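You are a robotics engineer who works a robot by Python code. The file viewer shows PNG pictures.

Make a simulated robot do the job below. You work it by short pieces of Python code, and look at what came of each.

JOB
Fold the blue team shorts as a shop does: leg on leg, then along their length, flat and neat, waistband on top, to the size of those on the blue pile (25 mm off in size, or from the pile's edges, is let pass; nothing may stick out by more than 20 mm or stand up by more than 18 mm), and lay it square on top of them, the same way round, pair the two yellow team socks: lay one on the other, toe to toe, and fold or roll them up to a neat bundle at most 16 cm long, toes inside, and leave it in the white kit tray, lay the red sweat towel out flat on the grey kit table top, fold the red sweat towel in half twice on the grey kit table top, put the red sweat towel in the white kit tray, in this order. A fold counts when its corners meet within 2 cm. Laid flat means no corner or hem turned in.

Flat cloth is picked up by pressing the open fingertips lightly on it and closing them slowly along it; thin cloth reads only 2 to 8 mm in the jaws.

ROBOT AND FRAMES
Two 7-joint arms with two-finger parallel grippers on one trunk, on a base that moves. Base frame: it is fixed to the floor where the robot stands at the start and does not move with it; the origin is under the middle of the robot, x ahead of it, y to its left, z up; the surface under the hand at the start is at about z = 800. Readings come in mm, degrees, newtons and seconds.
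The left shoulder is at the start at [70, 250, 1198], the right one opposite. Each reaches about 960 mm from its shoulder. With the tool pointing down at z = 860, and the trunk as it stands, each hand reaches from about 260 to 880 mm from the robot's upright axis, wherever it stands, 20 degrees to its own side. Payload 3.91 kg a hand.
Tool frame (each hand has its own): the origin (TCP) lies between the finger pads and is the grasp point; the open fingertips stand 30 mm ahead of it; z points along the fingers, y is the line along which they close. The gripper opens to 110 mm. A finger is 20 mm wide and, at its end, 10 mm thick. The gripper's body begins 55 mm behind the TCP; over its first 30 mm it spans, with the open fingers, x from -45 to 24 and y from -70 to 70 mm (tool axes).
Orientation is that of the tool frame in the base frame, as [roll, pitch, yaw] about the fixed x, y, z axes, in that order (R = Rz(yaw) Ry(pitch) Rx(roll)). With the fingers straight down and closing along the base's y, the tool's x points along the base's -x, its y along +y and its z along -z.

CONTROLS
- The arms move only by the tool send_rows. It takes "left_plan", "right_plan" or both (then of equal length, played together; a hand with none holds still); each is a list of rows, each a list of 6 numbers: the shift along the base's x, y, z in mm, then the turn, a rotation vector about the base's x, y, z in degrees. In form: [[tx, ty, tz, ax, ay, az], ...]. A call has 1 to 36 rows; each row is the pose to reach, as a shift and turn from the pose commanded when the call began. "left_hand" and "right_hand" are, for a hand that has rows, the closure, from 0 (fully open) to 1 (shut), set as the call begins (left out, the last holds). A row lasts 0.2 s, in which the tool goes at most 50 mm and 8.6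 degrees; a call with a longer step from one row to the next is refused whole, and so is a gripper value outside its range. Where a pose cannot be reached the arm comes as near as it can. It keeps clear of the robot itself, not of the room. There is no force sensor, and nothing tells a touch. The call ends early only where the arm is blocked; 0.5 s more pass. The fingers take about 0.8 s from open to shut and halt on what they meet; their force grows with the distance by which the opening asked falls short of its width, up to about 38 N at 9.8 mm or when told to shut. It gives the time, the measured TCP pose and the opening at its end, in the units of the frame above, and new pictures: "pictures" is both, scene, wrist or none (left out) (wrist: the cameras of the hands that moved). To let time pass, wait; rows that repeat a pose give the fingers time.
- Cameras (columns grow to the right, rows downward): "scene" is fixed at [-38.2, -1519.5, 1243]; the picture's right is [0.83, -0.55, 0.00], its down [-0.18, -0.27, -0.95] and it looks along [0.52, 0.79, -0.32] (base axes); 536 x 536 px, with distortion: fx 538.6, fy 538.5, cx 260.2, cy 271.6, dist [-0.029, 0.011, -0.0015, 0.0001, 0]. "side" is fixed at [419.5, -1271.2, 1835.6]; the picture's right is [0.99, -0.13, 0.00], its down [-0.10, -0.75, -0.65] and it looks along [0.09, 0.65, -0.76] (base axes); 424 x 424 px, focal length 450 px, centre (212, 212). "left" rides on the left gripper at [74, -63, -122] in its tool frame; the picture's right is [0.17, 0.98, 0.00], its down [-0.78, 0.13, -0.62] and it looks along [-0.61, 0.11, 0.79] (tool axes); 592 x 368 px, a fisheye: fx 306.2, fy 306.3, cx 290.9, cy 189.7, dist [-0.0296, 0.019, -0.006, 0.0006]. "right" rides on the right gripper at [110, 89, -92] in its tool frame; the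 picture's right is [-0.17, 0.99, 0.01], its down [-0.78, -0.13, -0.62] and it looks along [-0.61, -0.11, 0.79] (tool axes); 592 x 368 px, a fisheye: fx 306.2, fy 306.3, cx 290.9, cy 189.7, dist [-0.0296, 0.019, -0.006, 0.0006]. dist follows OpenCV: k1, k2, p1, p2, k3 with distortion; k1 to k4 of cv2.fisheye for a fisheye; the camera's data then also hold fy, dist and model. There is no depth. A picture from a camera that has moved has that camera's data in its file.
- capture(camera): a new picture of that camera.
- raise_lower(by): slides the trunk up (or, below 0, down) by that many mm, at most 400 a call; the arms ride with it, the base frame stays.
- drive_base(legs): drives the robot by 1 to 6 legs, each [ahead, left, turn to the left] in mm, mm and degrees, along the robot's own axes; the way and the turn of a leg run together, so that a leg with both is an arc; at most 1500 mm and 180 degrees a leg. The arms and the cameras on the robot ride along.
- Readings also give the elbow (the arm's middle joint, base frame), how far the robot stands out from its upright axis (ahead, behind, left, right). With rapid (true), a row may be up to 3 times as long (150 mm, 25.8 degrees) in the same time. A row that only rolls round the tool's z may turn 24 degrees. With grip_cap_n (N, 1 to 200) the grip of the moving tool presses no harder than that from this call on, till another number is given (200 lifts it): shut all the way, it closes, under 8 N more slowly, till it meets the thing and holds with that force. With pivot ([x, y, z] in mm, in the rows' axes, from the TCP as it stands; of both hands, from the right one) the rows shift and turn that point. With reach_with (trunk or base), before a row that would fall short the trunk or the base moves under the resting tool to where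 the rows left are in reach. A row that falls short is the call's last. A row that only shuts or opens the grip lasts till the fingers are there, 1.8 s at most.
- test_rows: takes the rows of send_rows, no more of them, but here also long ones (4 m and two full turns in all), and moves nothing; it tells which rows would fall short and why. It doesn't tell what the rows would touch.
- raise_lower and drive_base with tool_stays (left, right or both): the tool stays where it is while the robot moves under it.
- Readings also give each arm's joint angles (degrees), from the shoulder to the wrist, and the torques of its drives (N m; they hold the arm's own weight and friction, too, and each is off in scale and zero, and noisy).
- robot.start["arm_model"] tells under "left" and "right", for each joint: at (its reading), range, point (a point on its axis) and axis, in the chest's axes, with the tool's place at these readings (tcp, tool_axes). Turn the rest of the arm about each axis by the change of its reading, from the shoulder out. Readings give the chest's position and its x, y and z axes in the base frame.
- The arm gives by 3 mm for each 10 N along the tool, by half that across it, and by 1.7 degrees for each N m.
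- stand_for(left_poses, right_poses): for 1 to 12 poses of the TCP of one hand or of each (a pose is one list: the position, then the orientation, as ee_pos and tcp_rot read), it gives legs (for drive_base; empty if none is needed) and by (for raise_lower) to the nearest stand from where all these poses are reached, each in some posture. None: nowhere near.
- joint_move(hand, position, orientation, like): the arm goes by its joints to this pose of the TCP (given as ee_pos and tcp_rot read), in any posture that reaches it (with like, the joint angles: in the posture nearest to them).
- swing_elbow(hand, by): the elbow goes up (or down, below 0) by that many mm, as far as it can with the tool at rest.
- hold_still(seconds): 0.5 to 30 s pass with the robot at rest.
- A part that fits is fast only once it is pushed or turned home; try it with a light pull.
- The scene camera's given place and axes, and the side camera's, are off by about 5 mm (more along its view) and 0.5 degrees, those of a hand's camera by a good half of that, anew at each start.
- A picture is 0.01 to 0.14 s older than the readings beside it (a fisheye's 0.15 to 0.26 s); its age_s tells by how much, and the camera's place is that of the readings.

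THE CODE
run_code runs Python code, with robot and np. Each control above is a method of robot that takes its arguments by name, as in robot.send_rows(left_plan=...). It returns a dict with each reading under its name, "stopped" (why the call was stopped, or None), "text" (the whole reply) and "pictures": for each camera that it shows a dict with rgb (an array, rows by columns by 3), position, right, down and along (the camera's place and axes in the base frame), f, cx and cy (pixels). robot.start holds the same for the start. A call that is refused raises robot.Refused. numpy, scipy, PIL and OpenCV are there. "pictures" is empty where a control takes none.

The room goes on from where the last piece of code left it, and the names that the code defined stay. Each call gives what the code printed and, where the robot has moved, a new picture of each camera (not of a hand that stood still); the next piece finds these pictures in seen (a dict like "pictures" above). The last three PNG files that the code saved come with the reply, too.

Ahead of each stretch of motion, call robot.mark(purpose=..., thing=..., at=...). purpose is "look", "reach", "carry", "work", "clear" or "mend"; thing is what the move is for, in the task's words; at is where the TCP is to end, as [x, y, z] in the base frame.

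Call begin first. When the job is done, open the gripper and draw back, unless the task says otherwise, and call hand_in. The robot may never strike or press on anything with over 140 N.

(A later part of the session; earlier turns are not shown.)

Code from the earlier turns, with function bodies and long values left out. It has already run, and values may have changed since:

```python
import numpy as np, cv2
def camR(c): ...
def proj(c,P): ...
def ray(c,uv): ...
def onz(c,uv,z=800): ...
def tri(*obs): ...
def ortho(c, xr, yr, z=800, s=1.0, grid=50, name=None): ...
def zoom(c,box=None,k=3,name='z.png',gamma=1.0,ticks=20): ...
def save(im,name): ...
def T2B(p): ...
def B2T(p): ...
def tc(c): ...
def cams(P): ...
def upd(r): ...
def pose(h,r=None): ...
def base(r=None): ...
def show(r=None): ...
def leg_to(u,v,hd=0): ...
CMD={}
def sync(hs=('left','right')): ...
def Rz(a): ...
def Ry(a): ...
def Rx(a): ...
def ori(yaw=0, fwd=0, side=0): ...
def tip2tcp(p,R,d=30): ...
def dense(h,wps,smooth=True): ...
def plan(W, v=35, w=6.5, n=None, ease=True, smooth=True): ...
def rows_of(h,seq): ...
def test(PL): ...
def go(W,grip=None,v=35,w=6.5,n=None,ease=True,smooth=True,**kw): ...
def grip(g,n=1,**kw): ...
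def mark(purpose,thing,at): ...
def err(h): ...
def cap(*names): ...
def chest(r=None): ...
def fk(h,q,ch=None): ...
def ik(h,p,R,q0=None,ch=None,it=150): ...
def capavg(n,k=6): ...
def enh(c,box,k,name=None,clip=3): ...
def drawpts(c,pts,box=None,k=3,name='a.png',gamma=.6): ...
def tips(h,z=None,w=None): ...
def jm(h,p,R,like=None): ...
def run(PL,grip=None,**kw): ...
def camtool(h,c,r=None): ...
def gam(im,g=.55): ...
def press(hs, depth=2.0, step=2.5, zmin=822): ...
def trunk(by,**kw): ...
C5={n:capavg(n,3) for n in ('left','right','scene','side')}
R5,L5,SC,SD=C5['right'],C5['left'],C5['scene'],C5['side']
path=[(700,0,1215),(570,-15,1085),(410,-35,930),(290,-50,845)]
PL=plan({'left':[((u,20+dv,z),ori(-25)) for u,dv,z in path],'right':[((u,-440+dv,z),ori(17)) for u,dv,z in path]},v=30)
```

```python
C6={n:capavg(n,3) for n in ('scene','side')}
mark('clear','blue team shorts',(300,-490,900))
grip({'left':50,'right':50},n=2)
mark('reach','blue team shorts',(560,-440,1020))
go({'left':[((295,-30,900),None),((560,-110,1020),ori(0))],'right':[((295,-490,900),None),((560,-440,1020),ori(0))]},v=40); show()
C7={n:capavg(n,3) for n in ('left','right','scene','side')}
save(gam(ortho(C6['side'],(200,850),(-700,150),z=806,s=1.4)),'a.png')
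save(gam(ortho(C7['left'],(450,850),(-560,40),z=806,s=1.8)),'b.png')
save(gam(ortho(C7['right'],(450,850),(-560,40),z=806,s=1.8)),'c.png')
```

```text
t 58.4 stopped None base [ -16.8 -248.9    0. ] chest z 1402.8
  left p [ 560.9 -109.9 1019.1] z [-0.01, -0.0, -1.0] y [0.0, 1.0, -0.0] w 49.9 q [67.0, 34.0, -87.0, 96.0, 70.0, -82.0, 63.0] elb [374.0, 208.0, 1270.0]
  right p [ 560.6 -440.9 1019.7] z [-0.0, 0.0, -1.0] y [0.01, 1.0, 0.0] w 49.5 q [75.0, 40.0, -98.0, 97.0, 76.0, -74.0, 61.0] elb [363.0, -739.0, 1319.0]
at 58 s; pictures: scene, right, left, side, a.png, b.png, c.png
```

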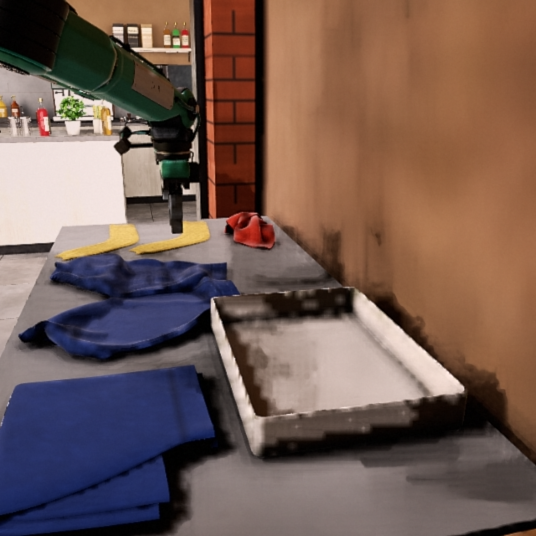

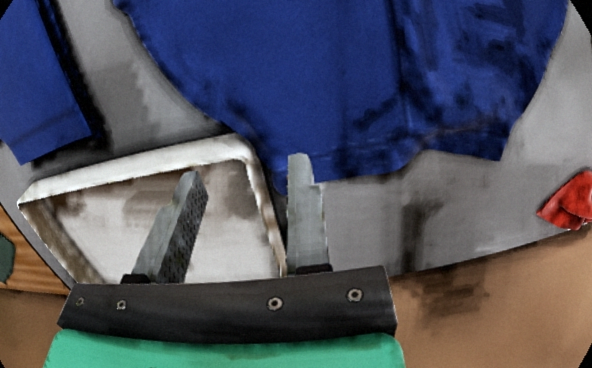

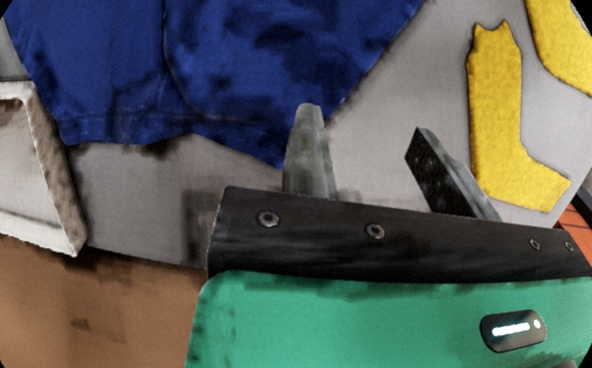

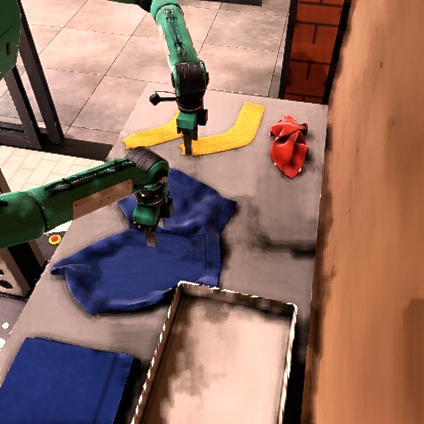

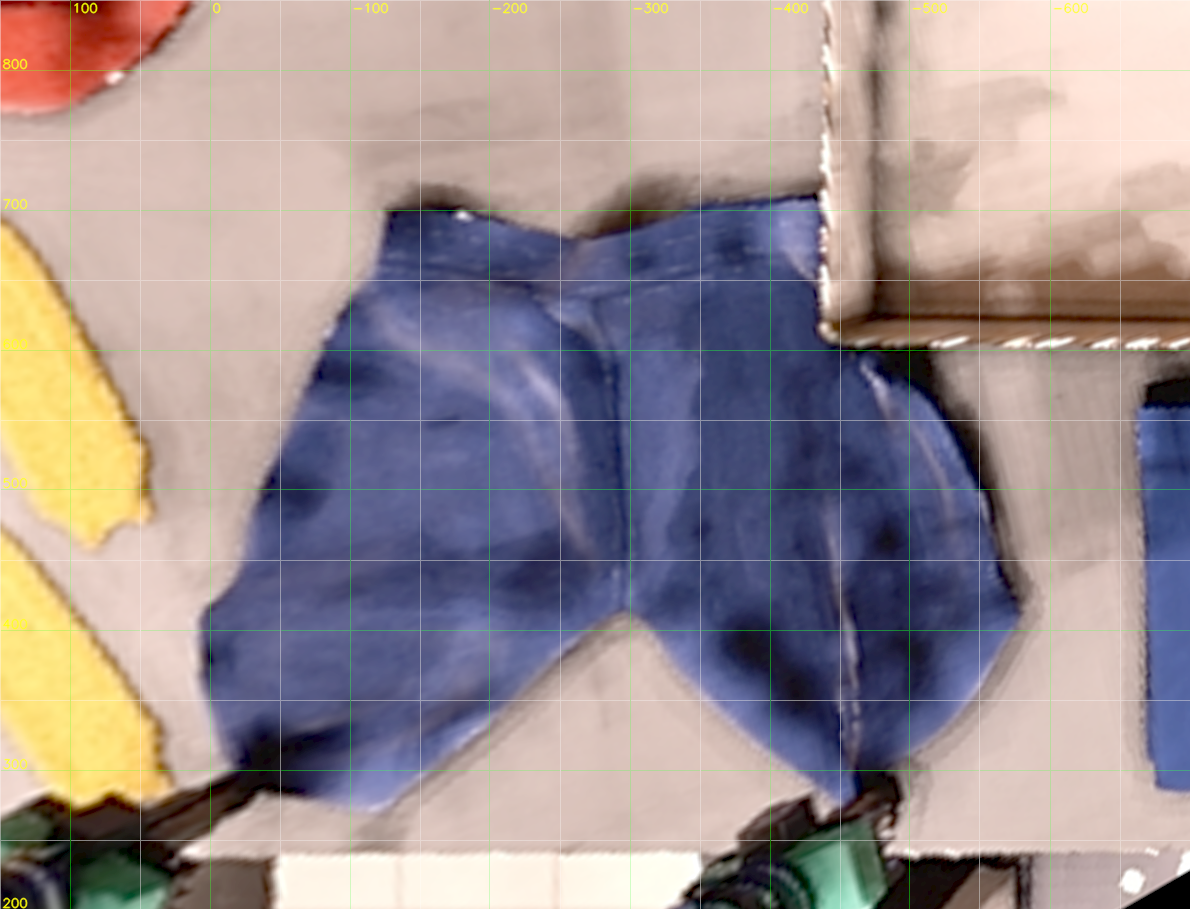

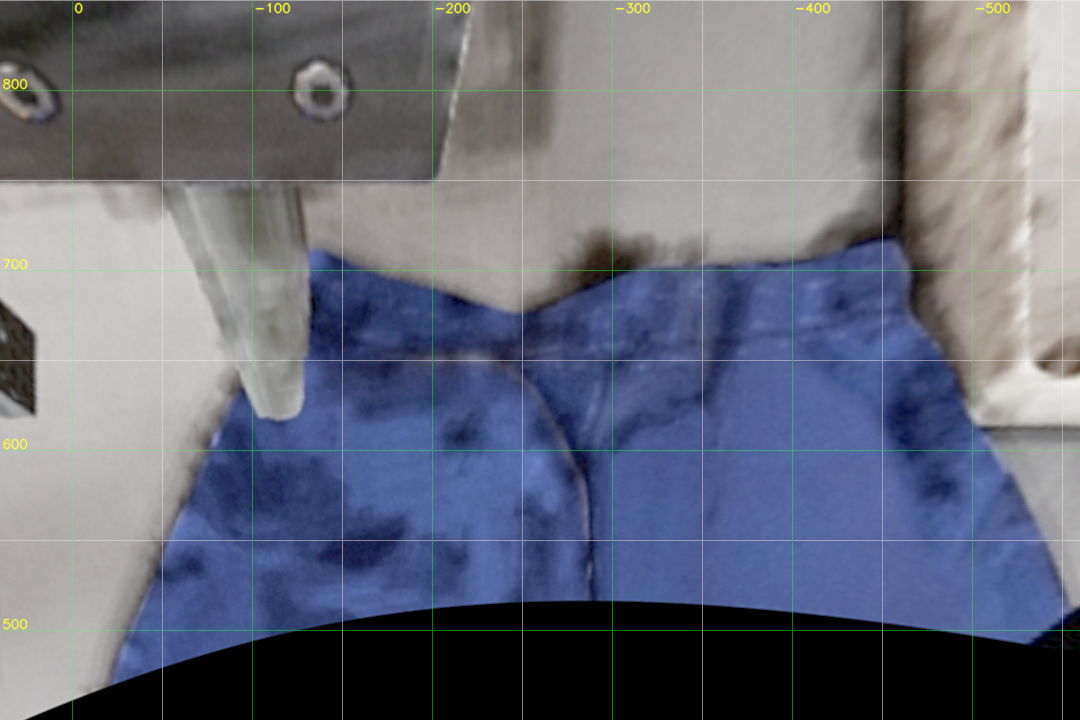

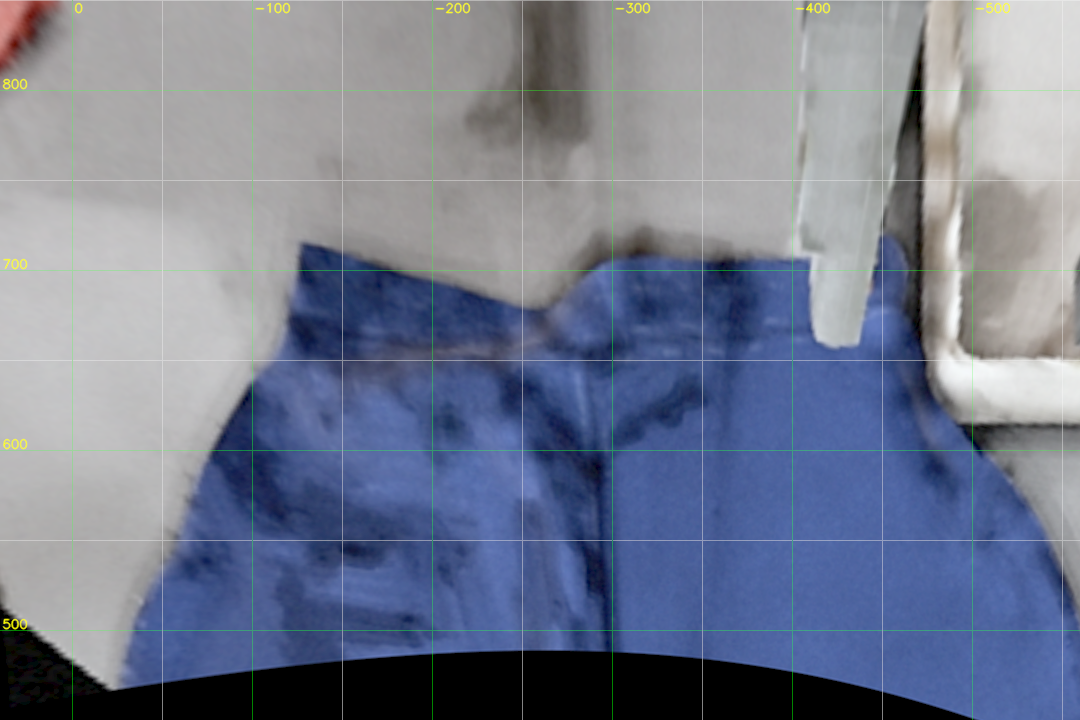

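```python
def testw(W):
    r=robot.test_rows(**{h+'_plan':rows_of(h,[(np.array(p,float),R) for p,R in W[h]]) for h in W}); print(r['text'][:1200])
def pair(c,ang,half,z,yawL,yawR,tl=(0,0),tr=(0,0)):
    d=np.array([-np.sin(np.radians(ang)),np.cos(np.radians(ang))])*half
    RL=Ry(-tl[0])@Rx(tl[1])@ori(yawL); RR=Ry(-tr[0])@Rx(tr[1])@ori(yawR)
    return (tip2tcp([c[0]+d[0],c[1]+d[1],z],RL),RL),(tip2tcp([c[0]-d[0],c[1]-d[1],z],RR),RR)
def mk(lst): return {'left':[a for a,b in lst],'right':[b for a,b in lst]}
W=mk([pair((700,-290),0,150,850,90,90),pair((700,-290),0,150,802,90,90),pair((600,-260),0,165,1100,90,90),pair((540,-260),-20,170,1300,70,70),pair((530,-330),-60,170,1310,30,30),
      pair((530,-440),-90,170,1300,0,0,(25,0)),pair((530,-300),-90,170,1150,0,0,(20,0)),pair((530,-130),-90,170,980,0,0,(15,0)),pair((530,30),-90,170,808,0,0,(10,0))])
testw(W)
for (pl,Rl),(pr,Rr) in zip(W['left'],W['right']):
    a=ik('left',pl,Rl); b=ik('right',pr,Rr); print(a[0],round(a[1]),a[3][3],'|',b[0],round(b[1]),b[3][3])
```

```text
right hand would fall short: row 9 (row 9: the arm would meet the robot's body; short by 43.0 mm and 0.0 degrees; the last pose is in reach with the trunk moved by -150.0 mm; with reach_with the robot looks for a place from which the rows are in reach)
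[ 56.7   7.3 -72.1  40.3  58.5 -73.  122.7] 0 [ 395.6   35.3 1188.1] | [ 60.5  17.  -84.3  45.1  71.6 -68.1 -59.9] 0 [ 395.4 -594.4 1214.1]
[ 55.8   1.  -73.1  25.7  60.2 -66.  116.1] 0 [ 392.6   -8.5 1181.7] | [ 57.4  11.3 -82.7  33.   71.2 -63.7 -66.2] 0 [ 391.4 -555.4 1191.8]
[ 81.9  34.4 -90.7  93.6  82.9 -85.2 149.8] 0 [ 397.3  213.4 1353.3] | [ 85.5  37.2 -95.8  94.2  85.8 -81.6 -32.7] 0 [ 385.4 -722.1 1375.4]
[ 111.5   32.5 -103.1   92.5  107.9  -88.2  127.8] 0 [ 384.8  202.7 1525.2] | [ 114.    44.  -100.4  115.2  108.2  -88.6   -0.7] 0 [ 333.1 -759.2 1522.8]
[106.4   8.1 -98.9  62.5 107.3 -91.9  83.6] 0 [ 442.4   41.1 1511.8] | [118.2  47.7 -97.6 130.7 112.9 -88.   51.2] 0 [ 307.7 -777.8 1535.4]
[100.9 -14.1 -91.8  50.8  78.2 -82.8  66. ] 0 [ 434.7 -112.9 1474.2] | [118.1  52.9 -97.7 135.6 112.3 -88.5  81. ] 0 [ 283.9 -802.6 1522.3]
[ 86.8   6.6 -92.2  72.6  69.  -78.9  68.6] 0 [ 457.8   30.1 1379. ] | [  95.3   27.  -101.1  130.1   88.   -80.3  102.7] 0 [ 420.5 -660.1 1433.3]
[ 67.   23.7 -84.6  75.   58.1 -72.   55.1] 0 [ 404.5  146.  1257.6] | [  68.5    1.9 -101.6  102.    66.2  -83.1  103.5] 0 [ 427.8 -490.5 1252.6]
[ 53.   26.3 -77.9  51.1  61.2 -56.8  29.2] 0 [ 355.   163.2 1184.2] | [ 38.5 -23.  -89.4  50.7  39.2 -77.7  79.3] 4 [ 281.7 -321.5 1121. ]
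at 58 s; pictures: scene, side
```

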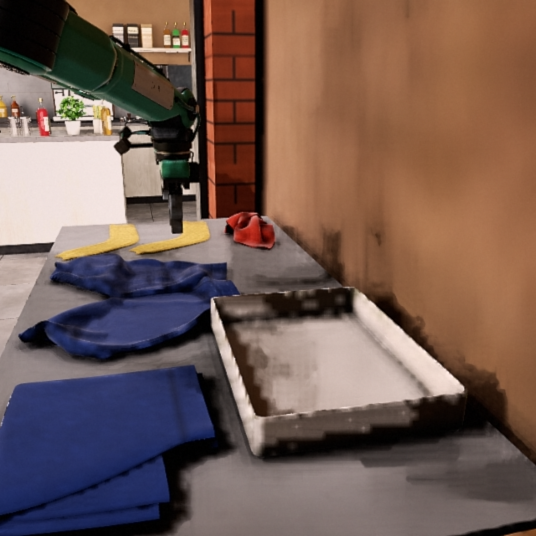

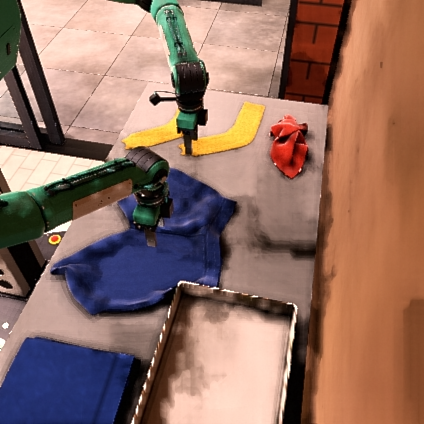

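```python
mark('reach','blue team shorts',(699,-439,832))
PL=plan({'left':[((685,-138,950),ori(74)),((696,-141,872),ori(74))],'right':[((690,-438,950),ori(93)),((699,-439,872),ori(93))]},v=35,w=8); test(PL); run(PL,{'left':58,'right':58}); show()
c=cap('left','right')
drawpts(c['left'],np.vstack([tips('left'),tips('left',803)]),None,2,'a.png'); drawpts(c['right'],np.vstack([tips('right'),tips('right',803)]),None,2,'b.png')
```

```text
16 rows: every row is in reach
t 62.7 stopped None base [ -16.8 -248.9    0. ] chest z 1402.7
  left p [ 696.4 -140.2  871.6] z [-0.0, 0.0, -1.0] y [-0.96, 0.28, 0.0] w 57.7 q [59.0, 9.0, -81.0, 42.0, 66.0, -70.0, 109.0] elb [399.0, 44.0, 1200.0]
  right p [ 699.8 -439.3  871.1] z [-0.0, -0.01, -1.0] y [-1.0, -0.05, 0.0] w 57.7 q [66.0, 16.0, -101.0, 45.0, 85.0, -62.0, -61.0] elb [409.0, -593.0, 1242.0]
at 63 s; pictures: scene, right, left, side, a.png, b.png
```

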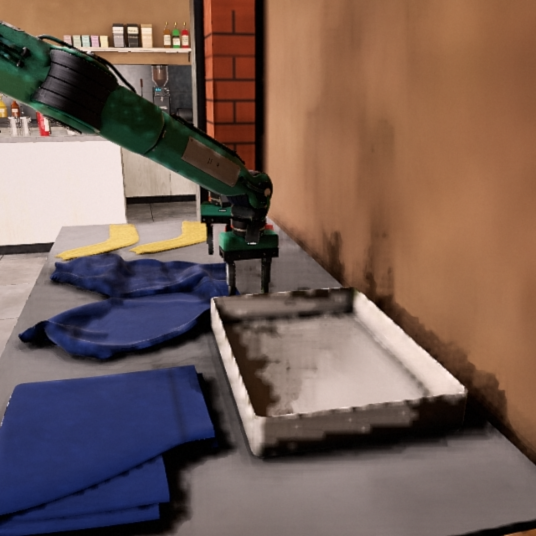

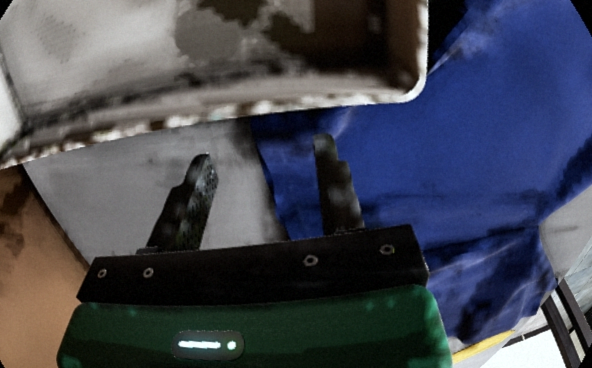

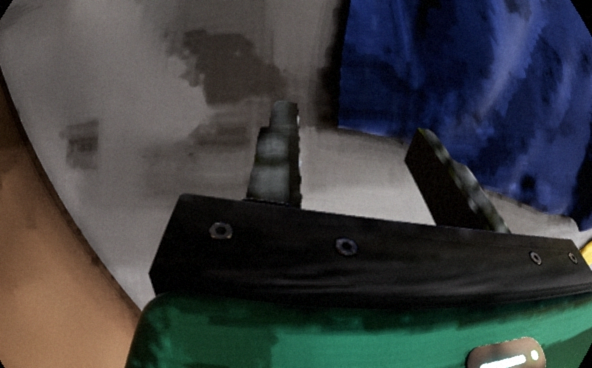

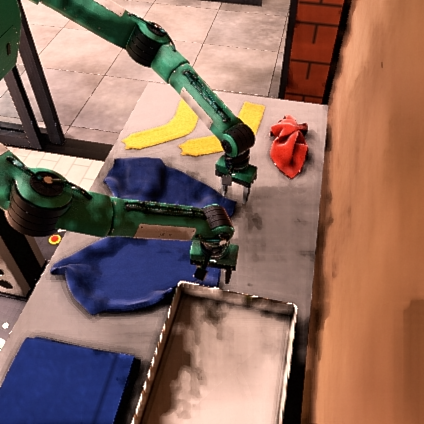

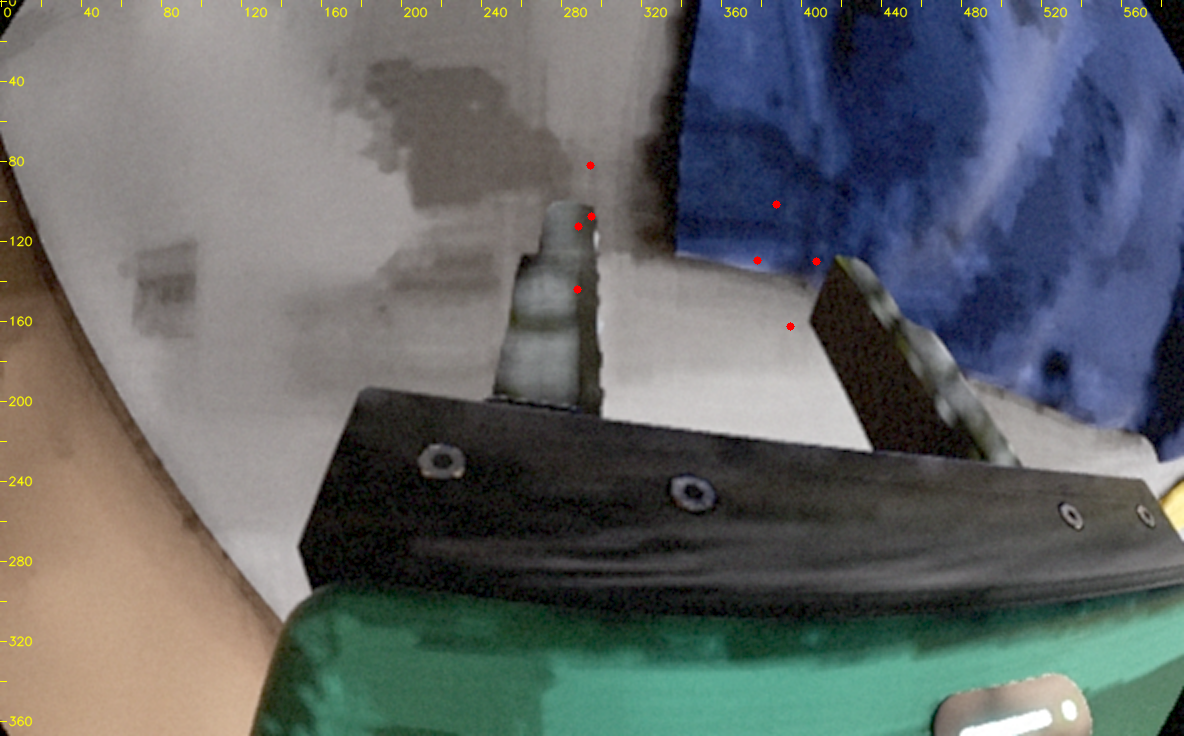

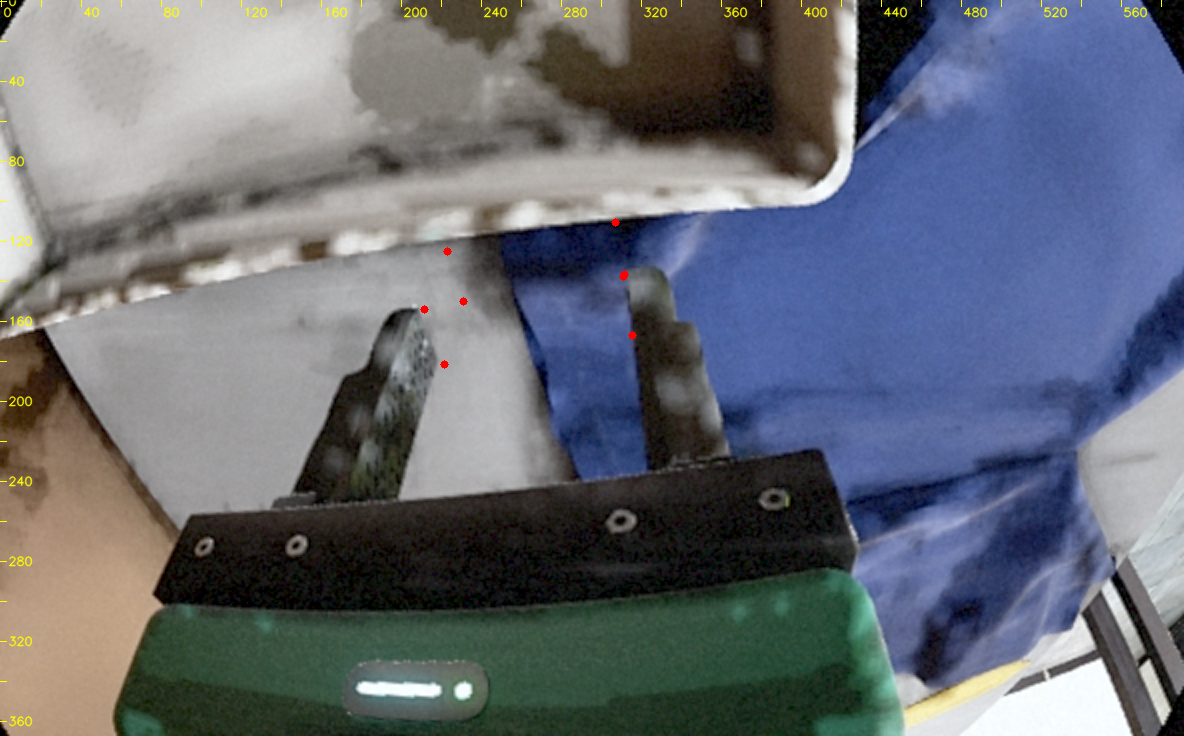

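```python
print(tri((c['left'],(338,127)),(C7['right'],(500,160)),(C6['side'],(239,202))))
print(tri((c['left'],(338,127)),(C7['right'],(500,160))))
print(onz(c['left'],[(338,127),(345,20),(400,140)],812))
print(onz(c['right'],[(250,118),(262,170),(285,235)],806))
```

```text
(array([ 705.7, -134.8,  816.5]), [6.8, 0.6, 6.2])
(array([ 700.6, -139. ,  823.9]), [2.0, 2.0])
[[ 698.5 -130.8  812. ]
 [ 691.9 -193.9  812. ]
 [ 659.  -119.2  812. ]]
[[ 709.2 -451.9  806. ]
 [ 708.4 -410.1  806. ]
 [ 700.8 -341.3  806. ]]
at 63 s; pictures: none, as the robot has not moved
```

```python
ZB={'left':0,'right':0}
go({'left':[((688,-152,850),ori(78)),((688,-152,830),ori(78))],'right':[((696,-439,850),ori(92)),((696,-439,831),ori(92))]},v=18)
print(err('left'),err('right'))
press(['left','right'],depth=1.5)
mark('work','blue team shorts',CMD['right'][0])
r=grip({'left':0,'right':0},n=6,grip_cap_n=38); print(r['left_gripper_width'],r['right_gripper_width'],err('left'),err('right'))
```

```text
[1.1 0.4 0.6] [ 0.9 -0.2  0.6]
press {'left': (np.float64(828.8), array([1.1, 0.2, 1.7])), 'right': (np.float64(829.8), array([ 1.1, -0.1,  1.6]))}
3.9 3.9 [ 1.5 -0.   2. ] [1.2 0.1 2.1]
at 71 s; pictures: scene, right, left, side
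```

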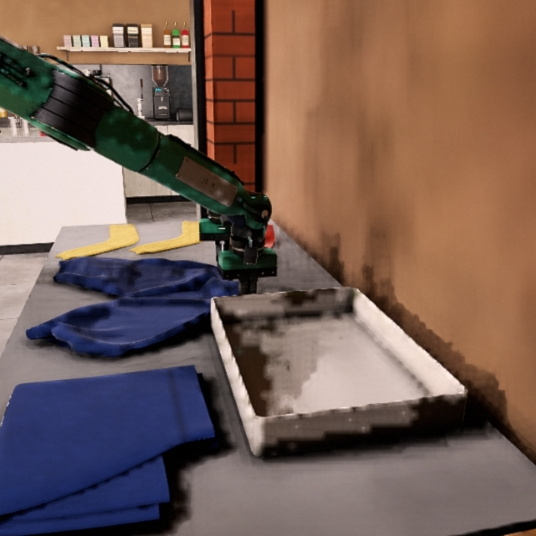

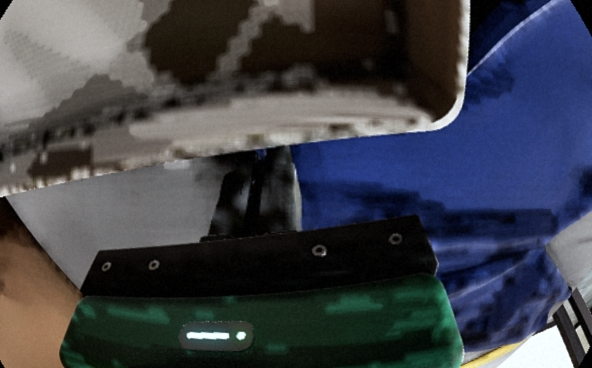

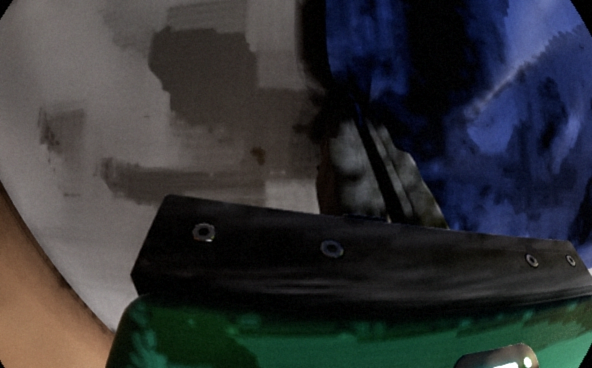

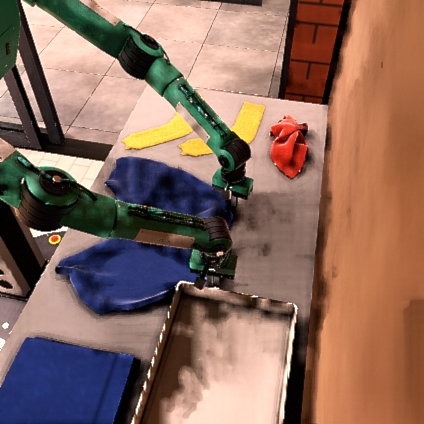

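```python
mark('work','blue team shorts',(540,-430,1335))
W=mk([pair((690,-292),0,146,860,80,92),pair((600,-270),0,156,1080,85,88),pair((535,-265),-10,162,1305,80,80)])
PL=plan(W,v=38); test(PL); run(PL); show()
C8={n:capavg(n,2) for n in ('left','right','scene','side')}
save(np.hstack([zoom(C8['scene'],(70,0,250,330),k=3,name=None,gamma=.45),zoom(C8['side'],(60,0,240,330),k=3,name=None,gamma=.45)]),'c.png')
```

```text
16 rows: every row is in reach
t 74.6 stopped None base [ -16.8 -248.9    0. ] chest z 1402.6
  left p [ 564.7 -104.6 1334.5] z [0.0, -0.0, -1.0] y [-0.99, 0.17, -0.0] w 3.5 q [97.0, 35.0, -80.0, 100.0, 98.0, -102.0, 146.0] elb [392.0, 218.0, 1446.0]
  right p [ 507.8 -424.6 1334.4] z [-0.0, 0.0, -1.0] y [-0.98, 0.18, 0.0] w 3.9 q [104.0, 43.0, -88.0, 111.0, 104.0, -97.0, -11.0] elb [349.0, -759.0, 1477.0]
at 75 s; pictures: scene, right, left, side, c.png
```

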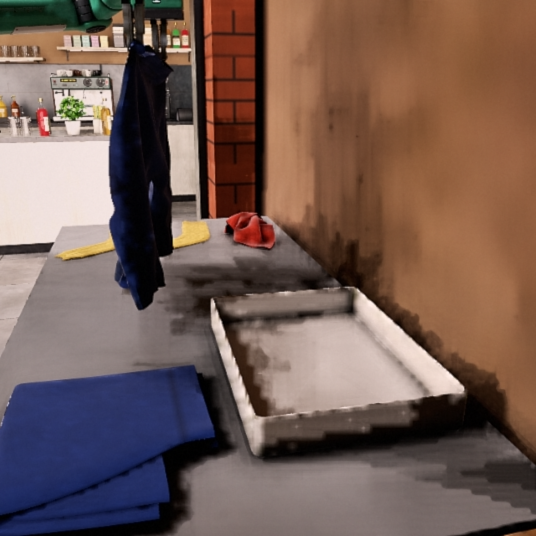

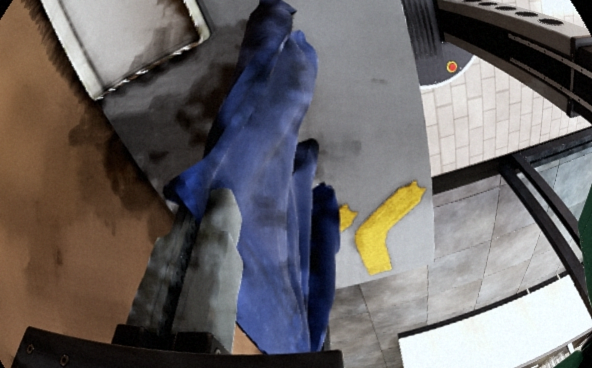

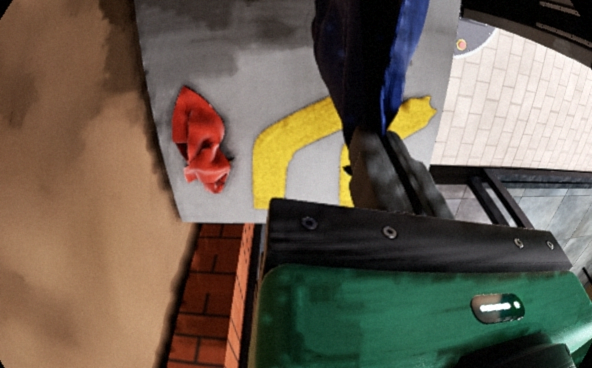

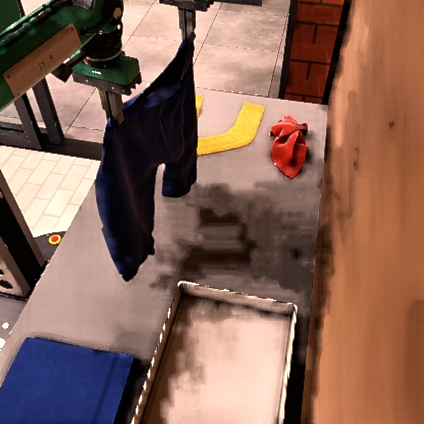

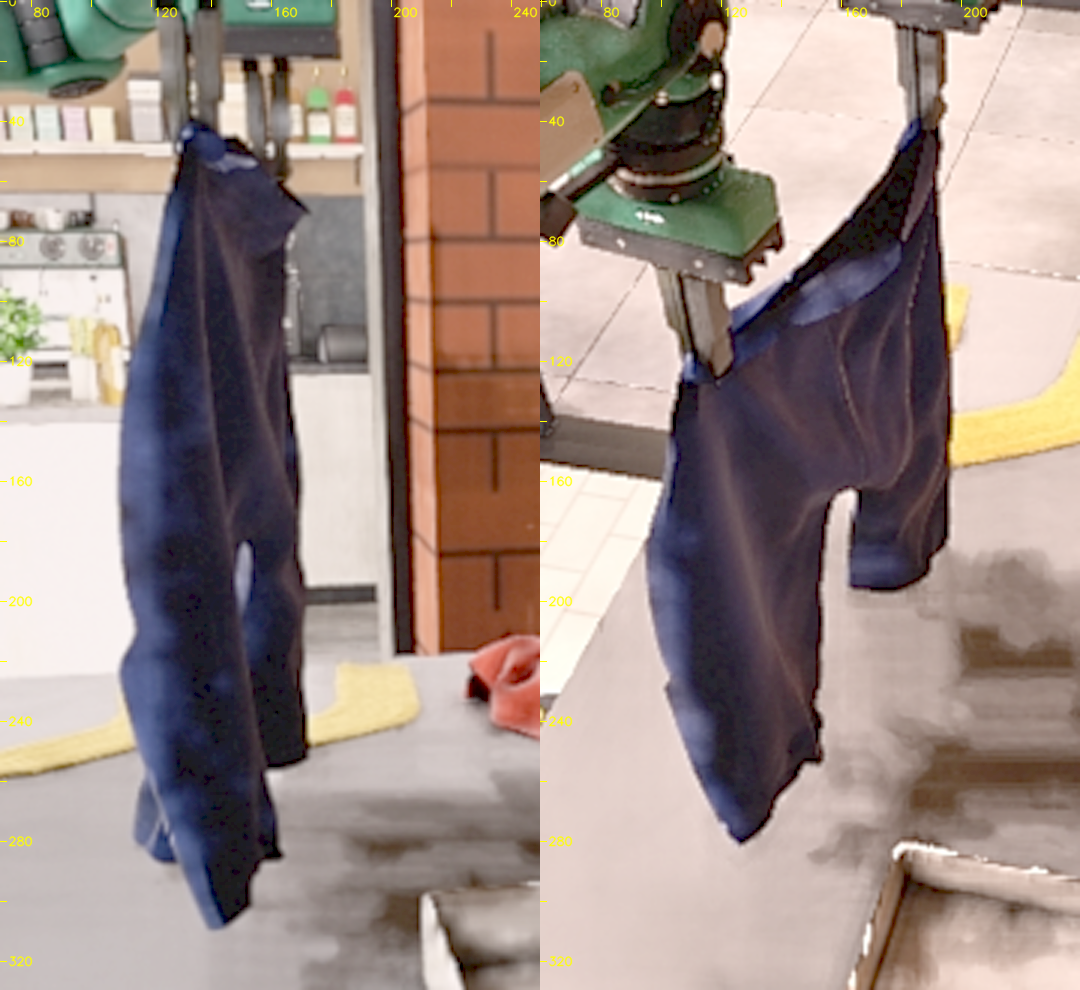

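```python
mark('work','blue team shorts',(360,-400,1345))
W=mk([pair((535,-300),-50,166,1315,40,40),pair((535,-390),-90,170,1315,0,0,(12,0))])
PL=plan(W,v=35); test(PL); run(PL); show()
C9={n:capavg(n,3) for n in ('left','right','scene','side')}
save(np.hstack([zoom(C9['scene'],(0,0,300,340),k=3,name=None,gamma=.45),zoom(C9['side'],(40,0,280,340),k=3,name=None,gamma=.45)]),'c.png')
```

```text
15 rows: every row is in reach
t 78.2 stopped None base [ -16.8 -248.9    0. ] chest z 1403.4
  left p [ 697.7 -392.4 1343.8] z [0.2, 0.0, -0.98] y [0.01, 1.0, 0.01] w 3.5 q [100.0, -11.0, -84.0, 45.0, 84.0, -93.0, 56.0] elb [439.0, -94.0, 1471.0]
  right p [ 367.5 -392.3 1345.3] z [0.01, 0.01, -1.0] y [0.01, 1.0, 0.01] w 3.9 q [115.0, 44.0, -92.0, 132.0, 114.0, -89.0, 88.0] elb [328.0, -759.0, 1533.0]
at 78 s; pictures: scene, right, left, side, c.png
```

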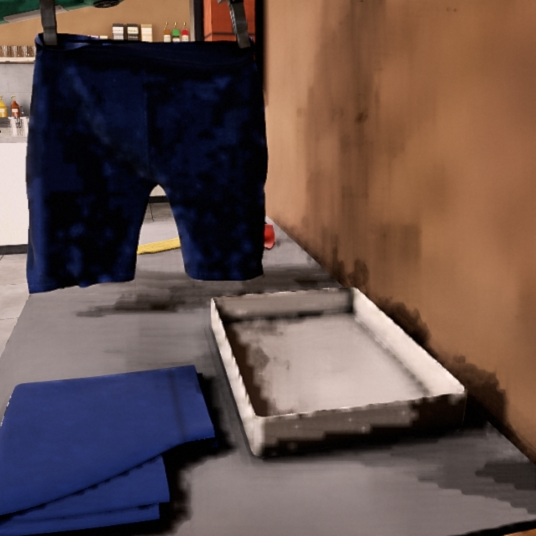

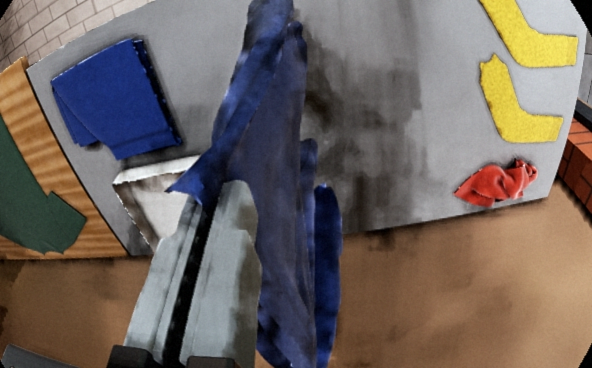

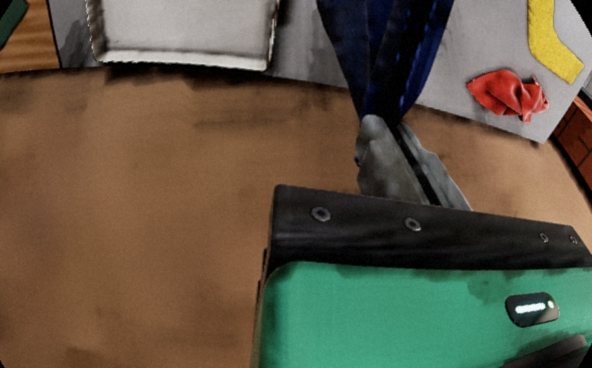

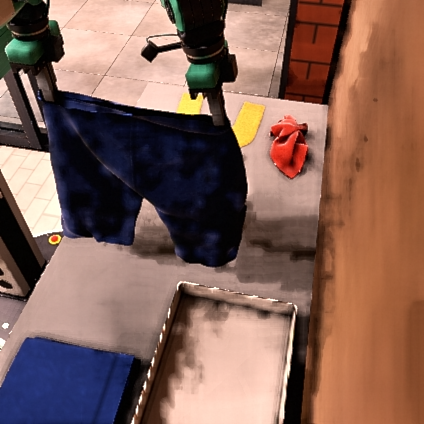

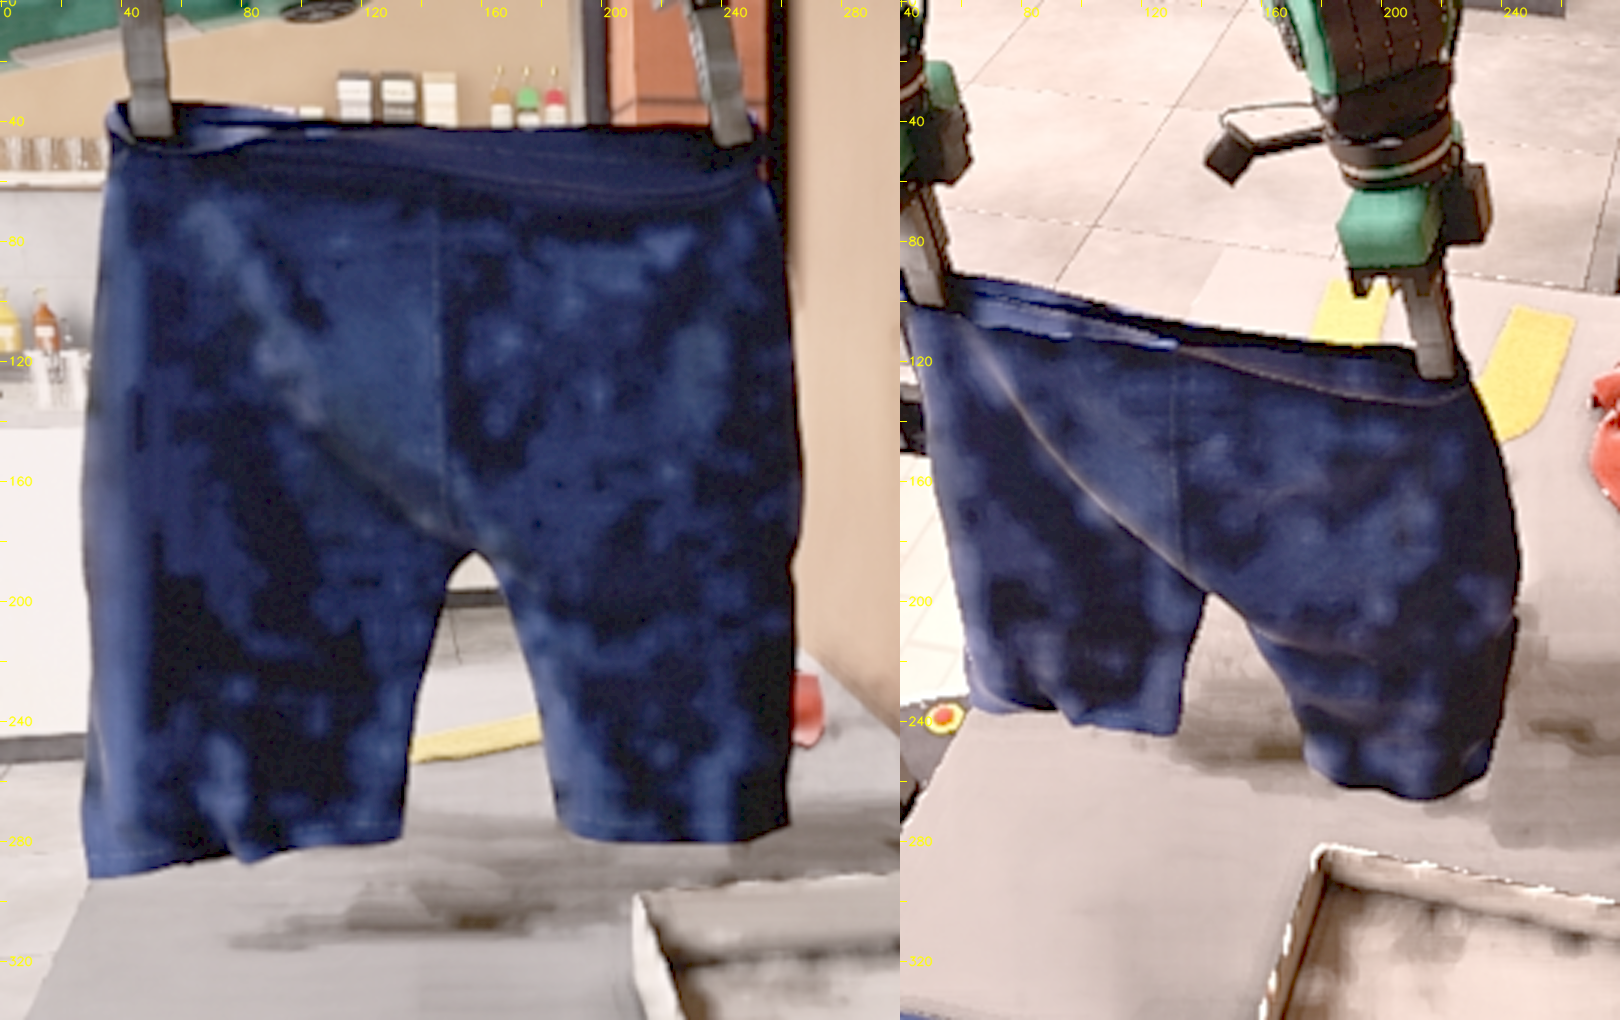

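```python
print(err('left'),err('right'))
save(np.hstack([zoom(C8['right'],(150,0,370,368),k=3,name=None,gamma=.45),zoom(C9['right'],(150,0,370,368),k=3,name=None,gamma=.45)]),'a.png')
save(np.vstack([zoom(C8['left'],(280,0,480,160),k=3.5,name=None,gamma=.4),zoom(C9['left'],(280,0,480,160),k=3.5,name=None,gamma=.4)]),'b.png')
SC,SD=C9['scene'],C9['side']
for n,o in dict(crotch=[(SC,(158,184)),(SD,(143,197))],In=[(SC,(133,279)),(SD,(132,244))],If=[(SC,(187,277)),(SD,(176,255))],Hn=[(SC,(30,292)),(SD,(64,235))],Hf=[(SC,(262,275)),(SD,(236,257))],m=[(SC,(82,287)),(SD,(97,241))]).items(): print(n,tri(*o))
print(onz(C9['right'],[(310,142),(325,186),(295,25),(275,0)],870))
```

```text
[-1.1 -2.4 -0.5] [ 2.5 -2.3  0.3]
crotch (array([ 530.9, -404.1, 1075.8]), [4.5, 4.5])
In (array([ 475.2, -408.4,  889.2]), [0.2, 0.2])
If (array([ 587.8, -408.6,  882.1]), [7.3, 7.3])
Hn (array([ 283.4, -413.9,  880. ]), [0.7, 0.7])
Hf (array([ 745.3, -371.1,  863.9]), [0.1, 0.1])
m (array([ 378.7, -414.9,  882.6]), [0.6, 0.6])
[[ 595.  -364.9  870. ]
 [ 713.1 -348.1  870. ]
 [ 356.  -353.2  870. ]
 [ 304.4 -378.1  870. ]]
at 78 s; pictures: a.png, b.png
```

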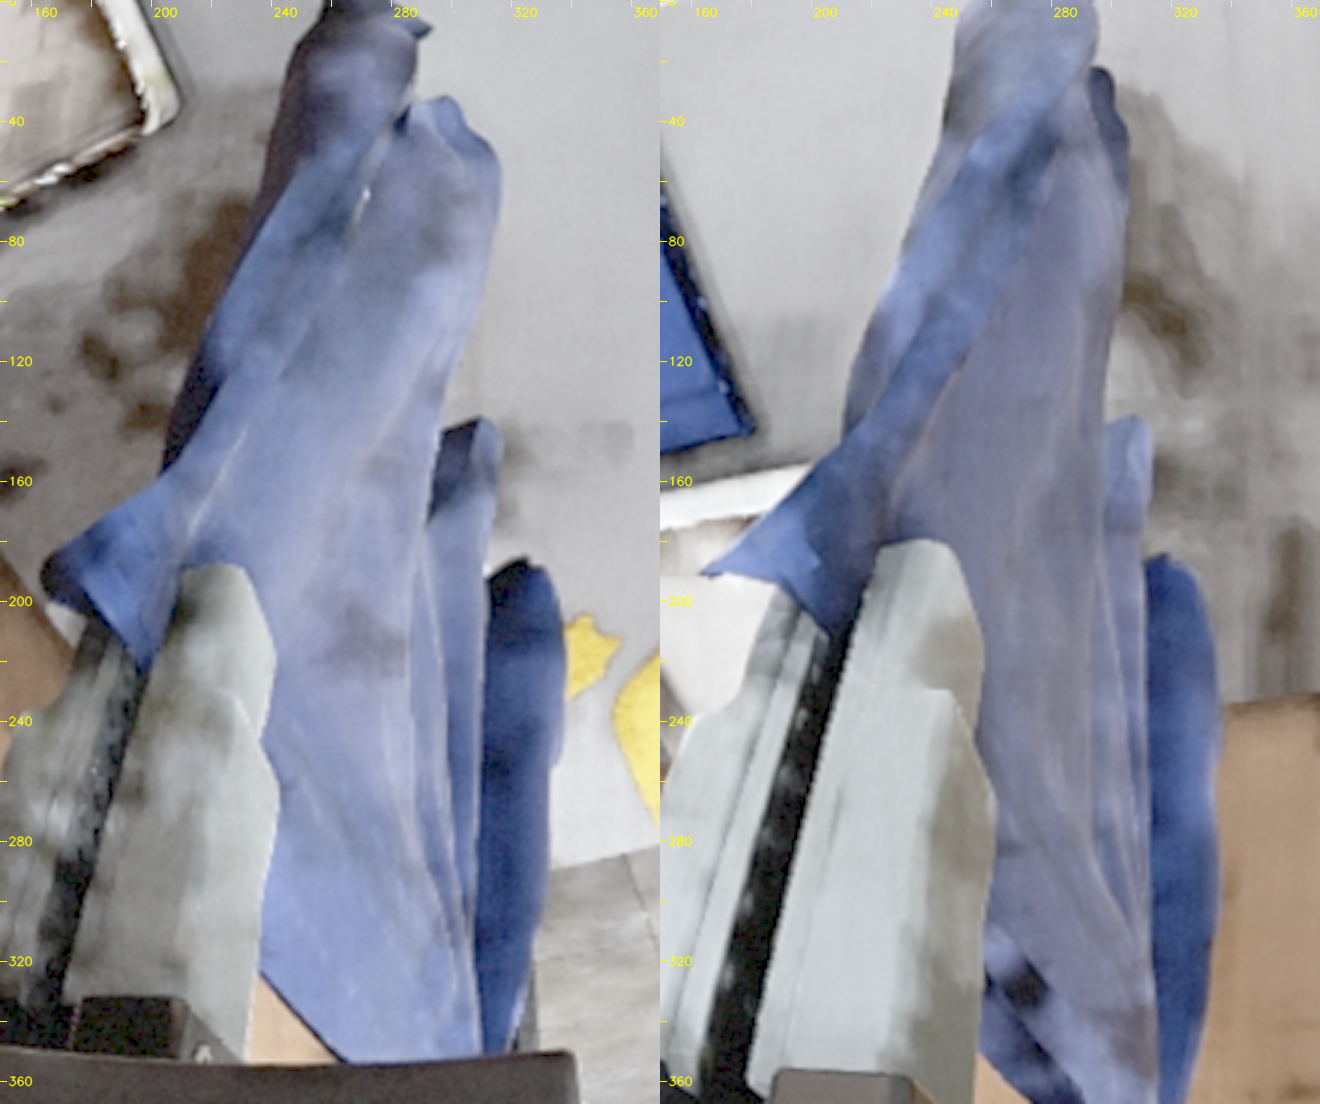

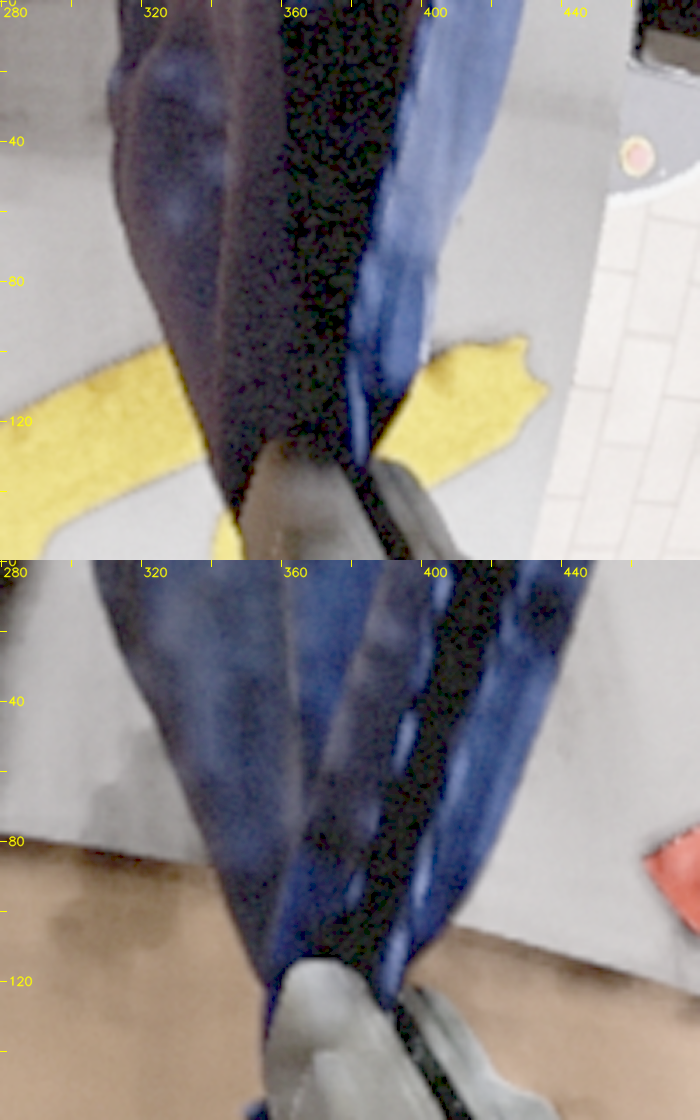

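```python
mark('work','blue team shorts',(367,-428,1290))
W=mk([pair((535,-428),-90,168,1315,0,0,(20,0))]); PL=plan(W,v=25); test(PL); run(PL)
c0=dict(CMD); trunk(-55)
for h in CMD: CMD[h]=(c0[h][0]+np.array([0,0,-55.]),c0[h][1])
show(); print(err('left'),err('right'))
W=mk([pair((535,-380),-90,168,1225,0,0,(18,0)),pair((535,-240),-90,168,1105,0,0,(14,0)),pair((535,-90),-90,168,955,0,0,(10,0),(0,8)),pair((535,26),-90,168,810,0,0,(5,0),(0,15))])
PL=plan(W,v=28); test(PL)
```

```text
2 rows: every row is in reach
t 80.4 stopped None base [ -16.8 -248.9    0. ] chest z 1346.6
  left p [ 691.6 -429.7 1289.2] z [0.34, -0.0, -0.94] y [0.01, 1.0, 0.0] w 3.5 q [101.0, -14.0, -87.0, 48.0, 80.0, -88.0, 61.0] elb [433.0, -112.0, 1421.0]
  right p [ 368.2 -429.5 1290.6] z [0.0, 0.01, -1.0] y [0.01, 1.0, 0.01] w 3.9 q [116.0, 50.0, -93.0, 133.0, 114.0, -91.0, 83.0] elb [297.0, -792.0, 1467.0]
[-1.1 -1.7  1. ] [ 1.2 -1.5  0.6]
25 rows: every row is in reach
at 80 s; pictures: scene, right, left, side
```

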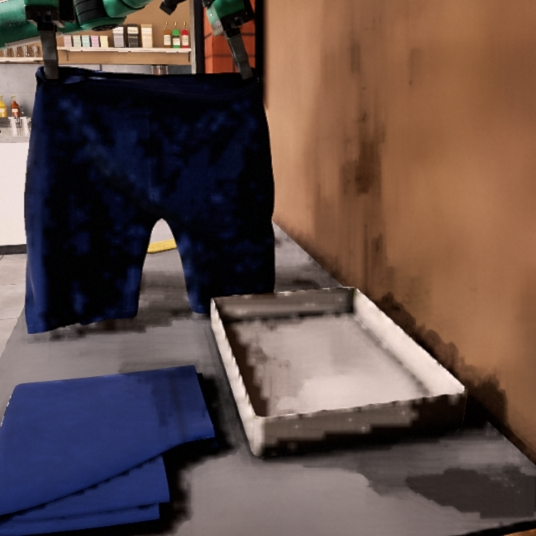

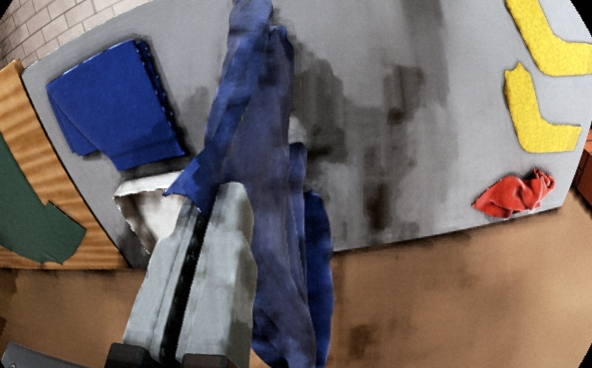

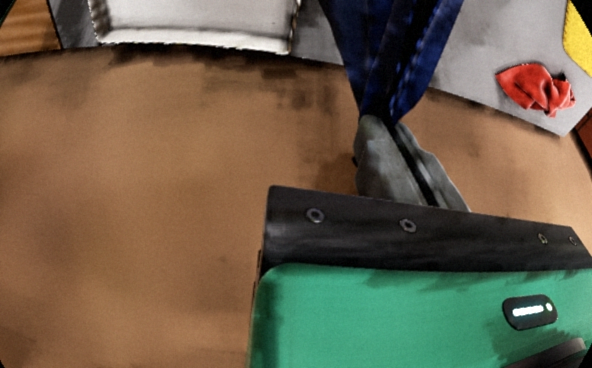

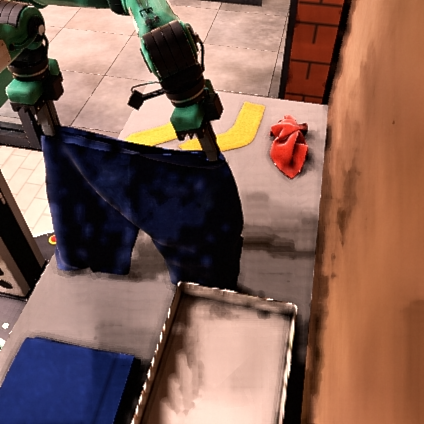

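```python
mark('work','blue team shorts',(367,26,840))
run(PL); show()
C10={n:capavg(n,3) for n in ('left','right','scene','side')}
save(gam(ortho(C10['side'],(200,900),(-600,150),z=806,s=1.4)),'a.png')
zoom(C10['scene'],(0,200,330,400),k=4,name='b.png',gamma=.5)
```

```text
t 86.0 stopped None base [ -16.8 -248.9    0. ] chest z 1347.5
  left p [698.5  27.7 840. ] z [0.08, -0.0, -1.0] y [0.0, 1.0, -0.0] w 3.9 q [66.0, 29.0, -96.0, 56.0, 78.0, -60.0, 32.0] elb [385.0, 178.0, 1199.0]
  right p [369.8  17.4 841.2] z [0.01, 0.26, -0.97] y [0.01, 0.97, 0.26] w 3.9 q [64.0, -16.0, -115.0, 73.0, 66.0, -53.0, 100.0] elb [393.0, -371.0, 1175.0]
at 86 s; pictures: scene, right, left, side, a.png, b.png
```

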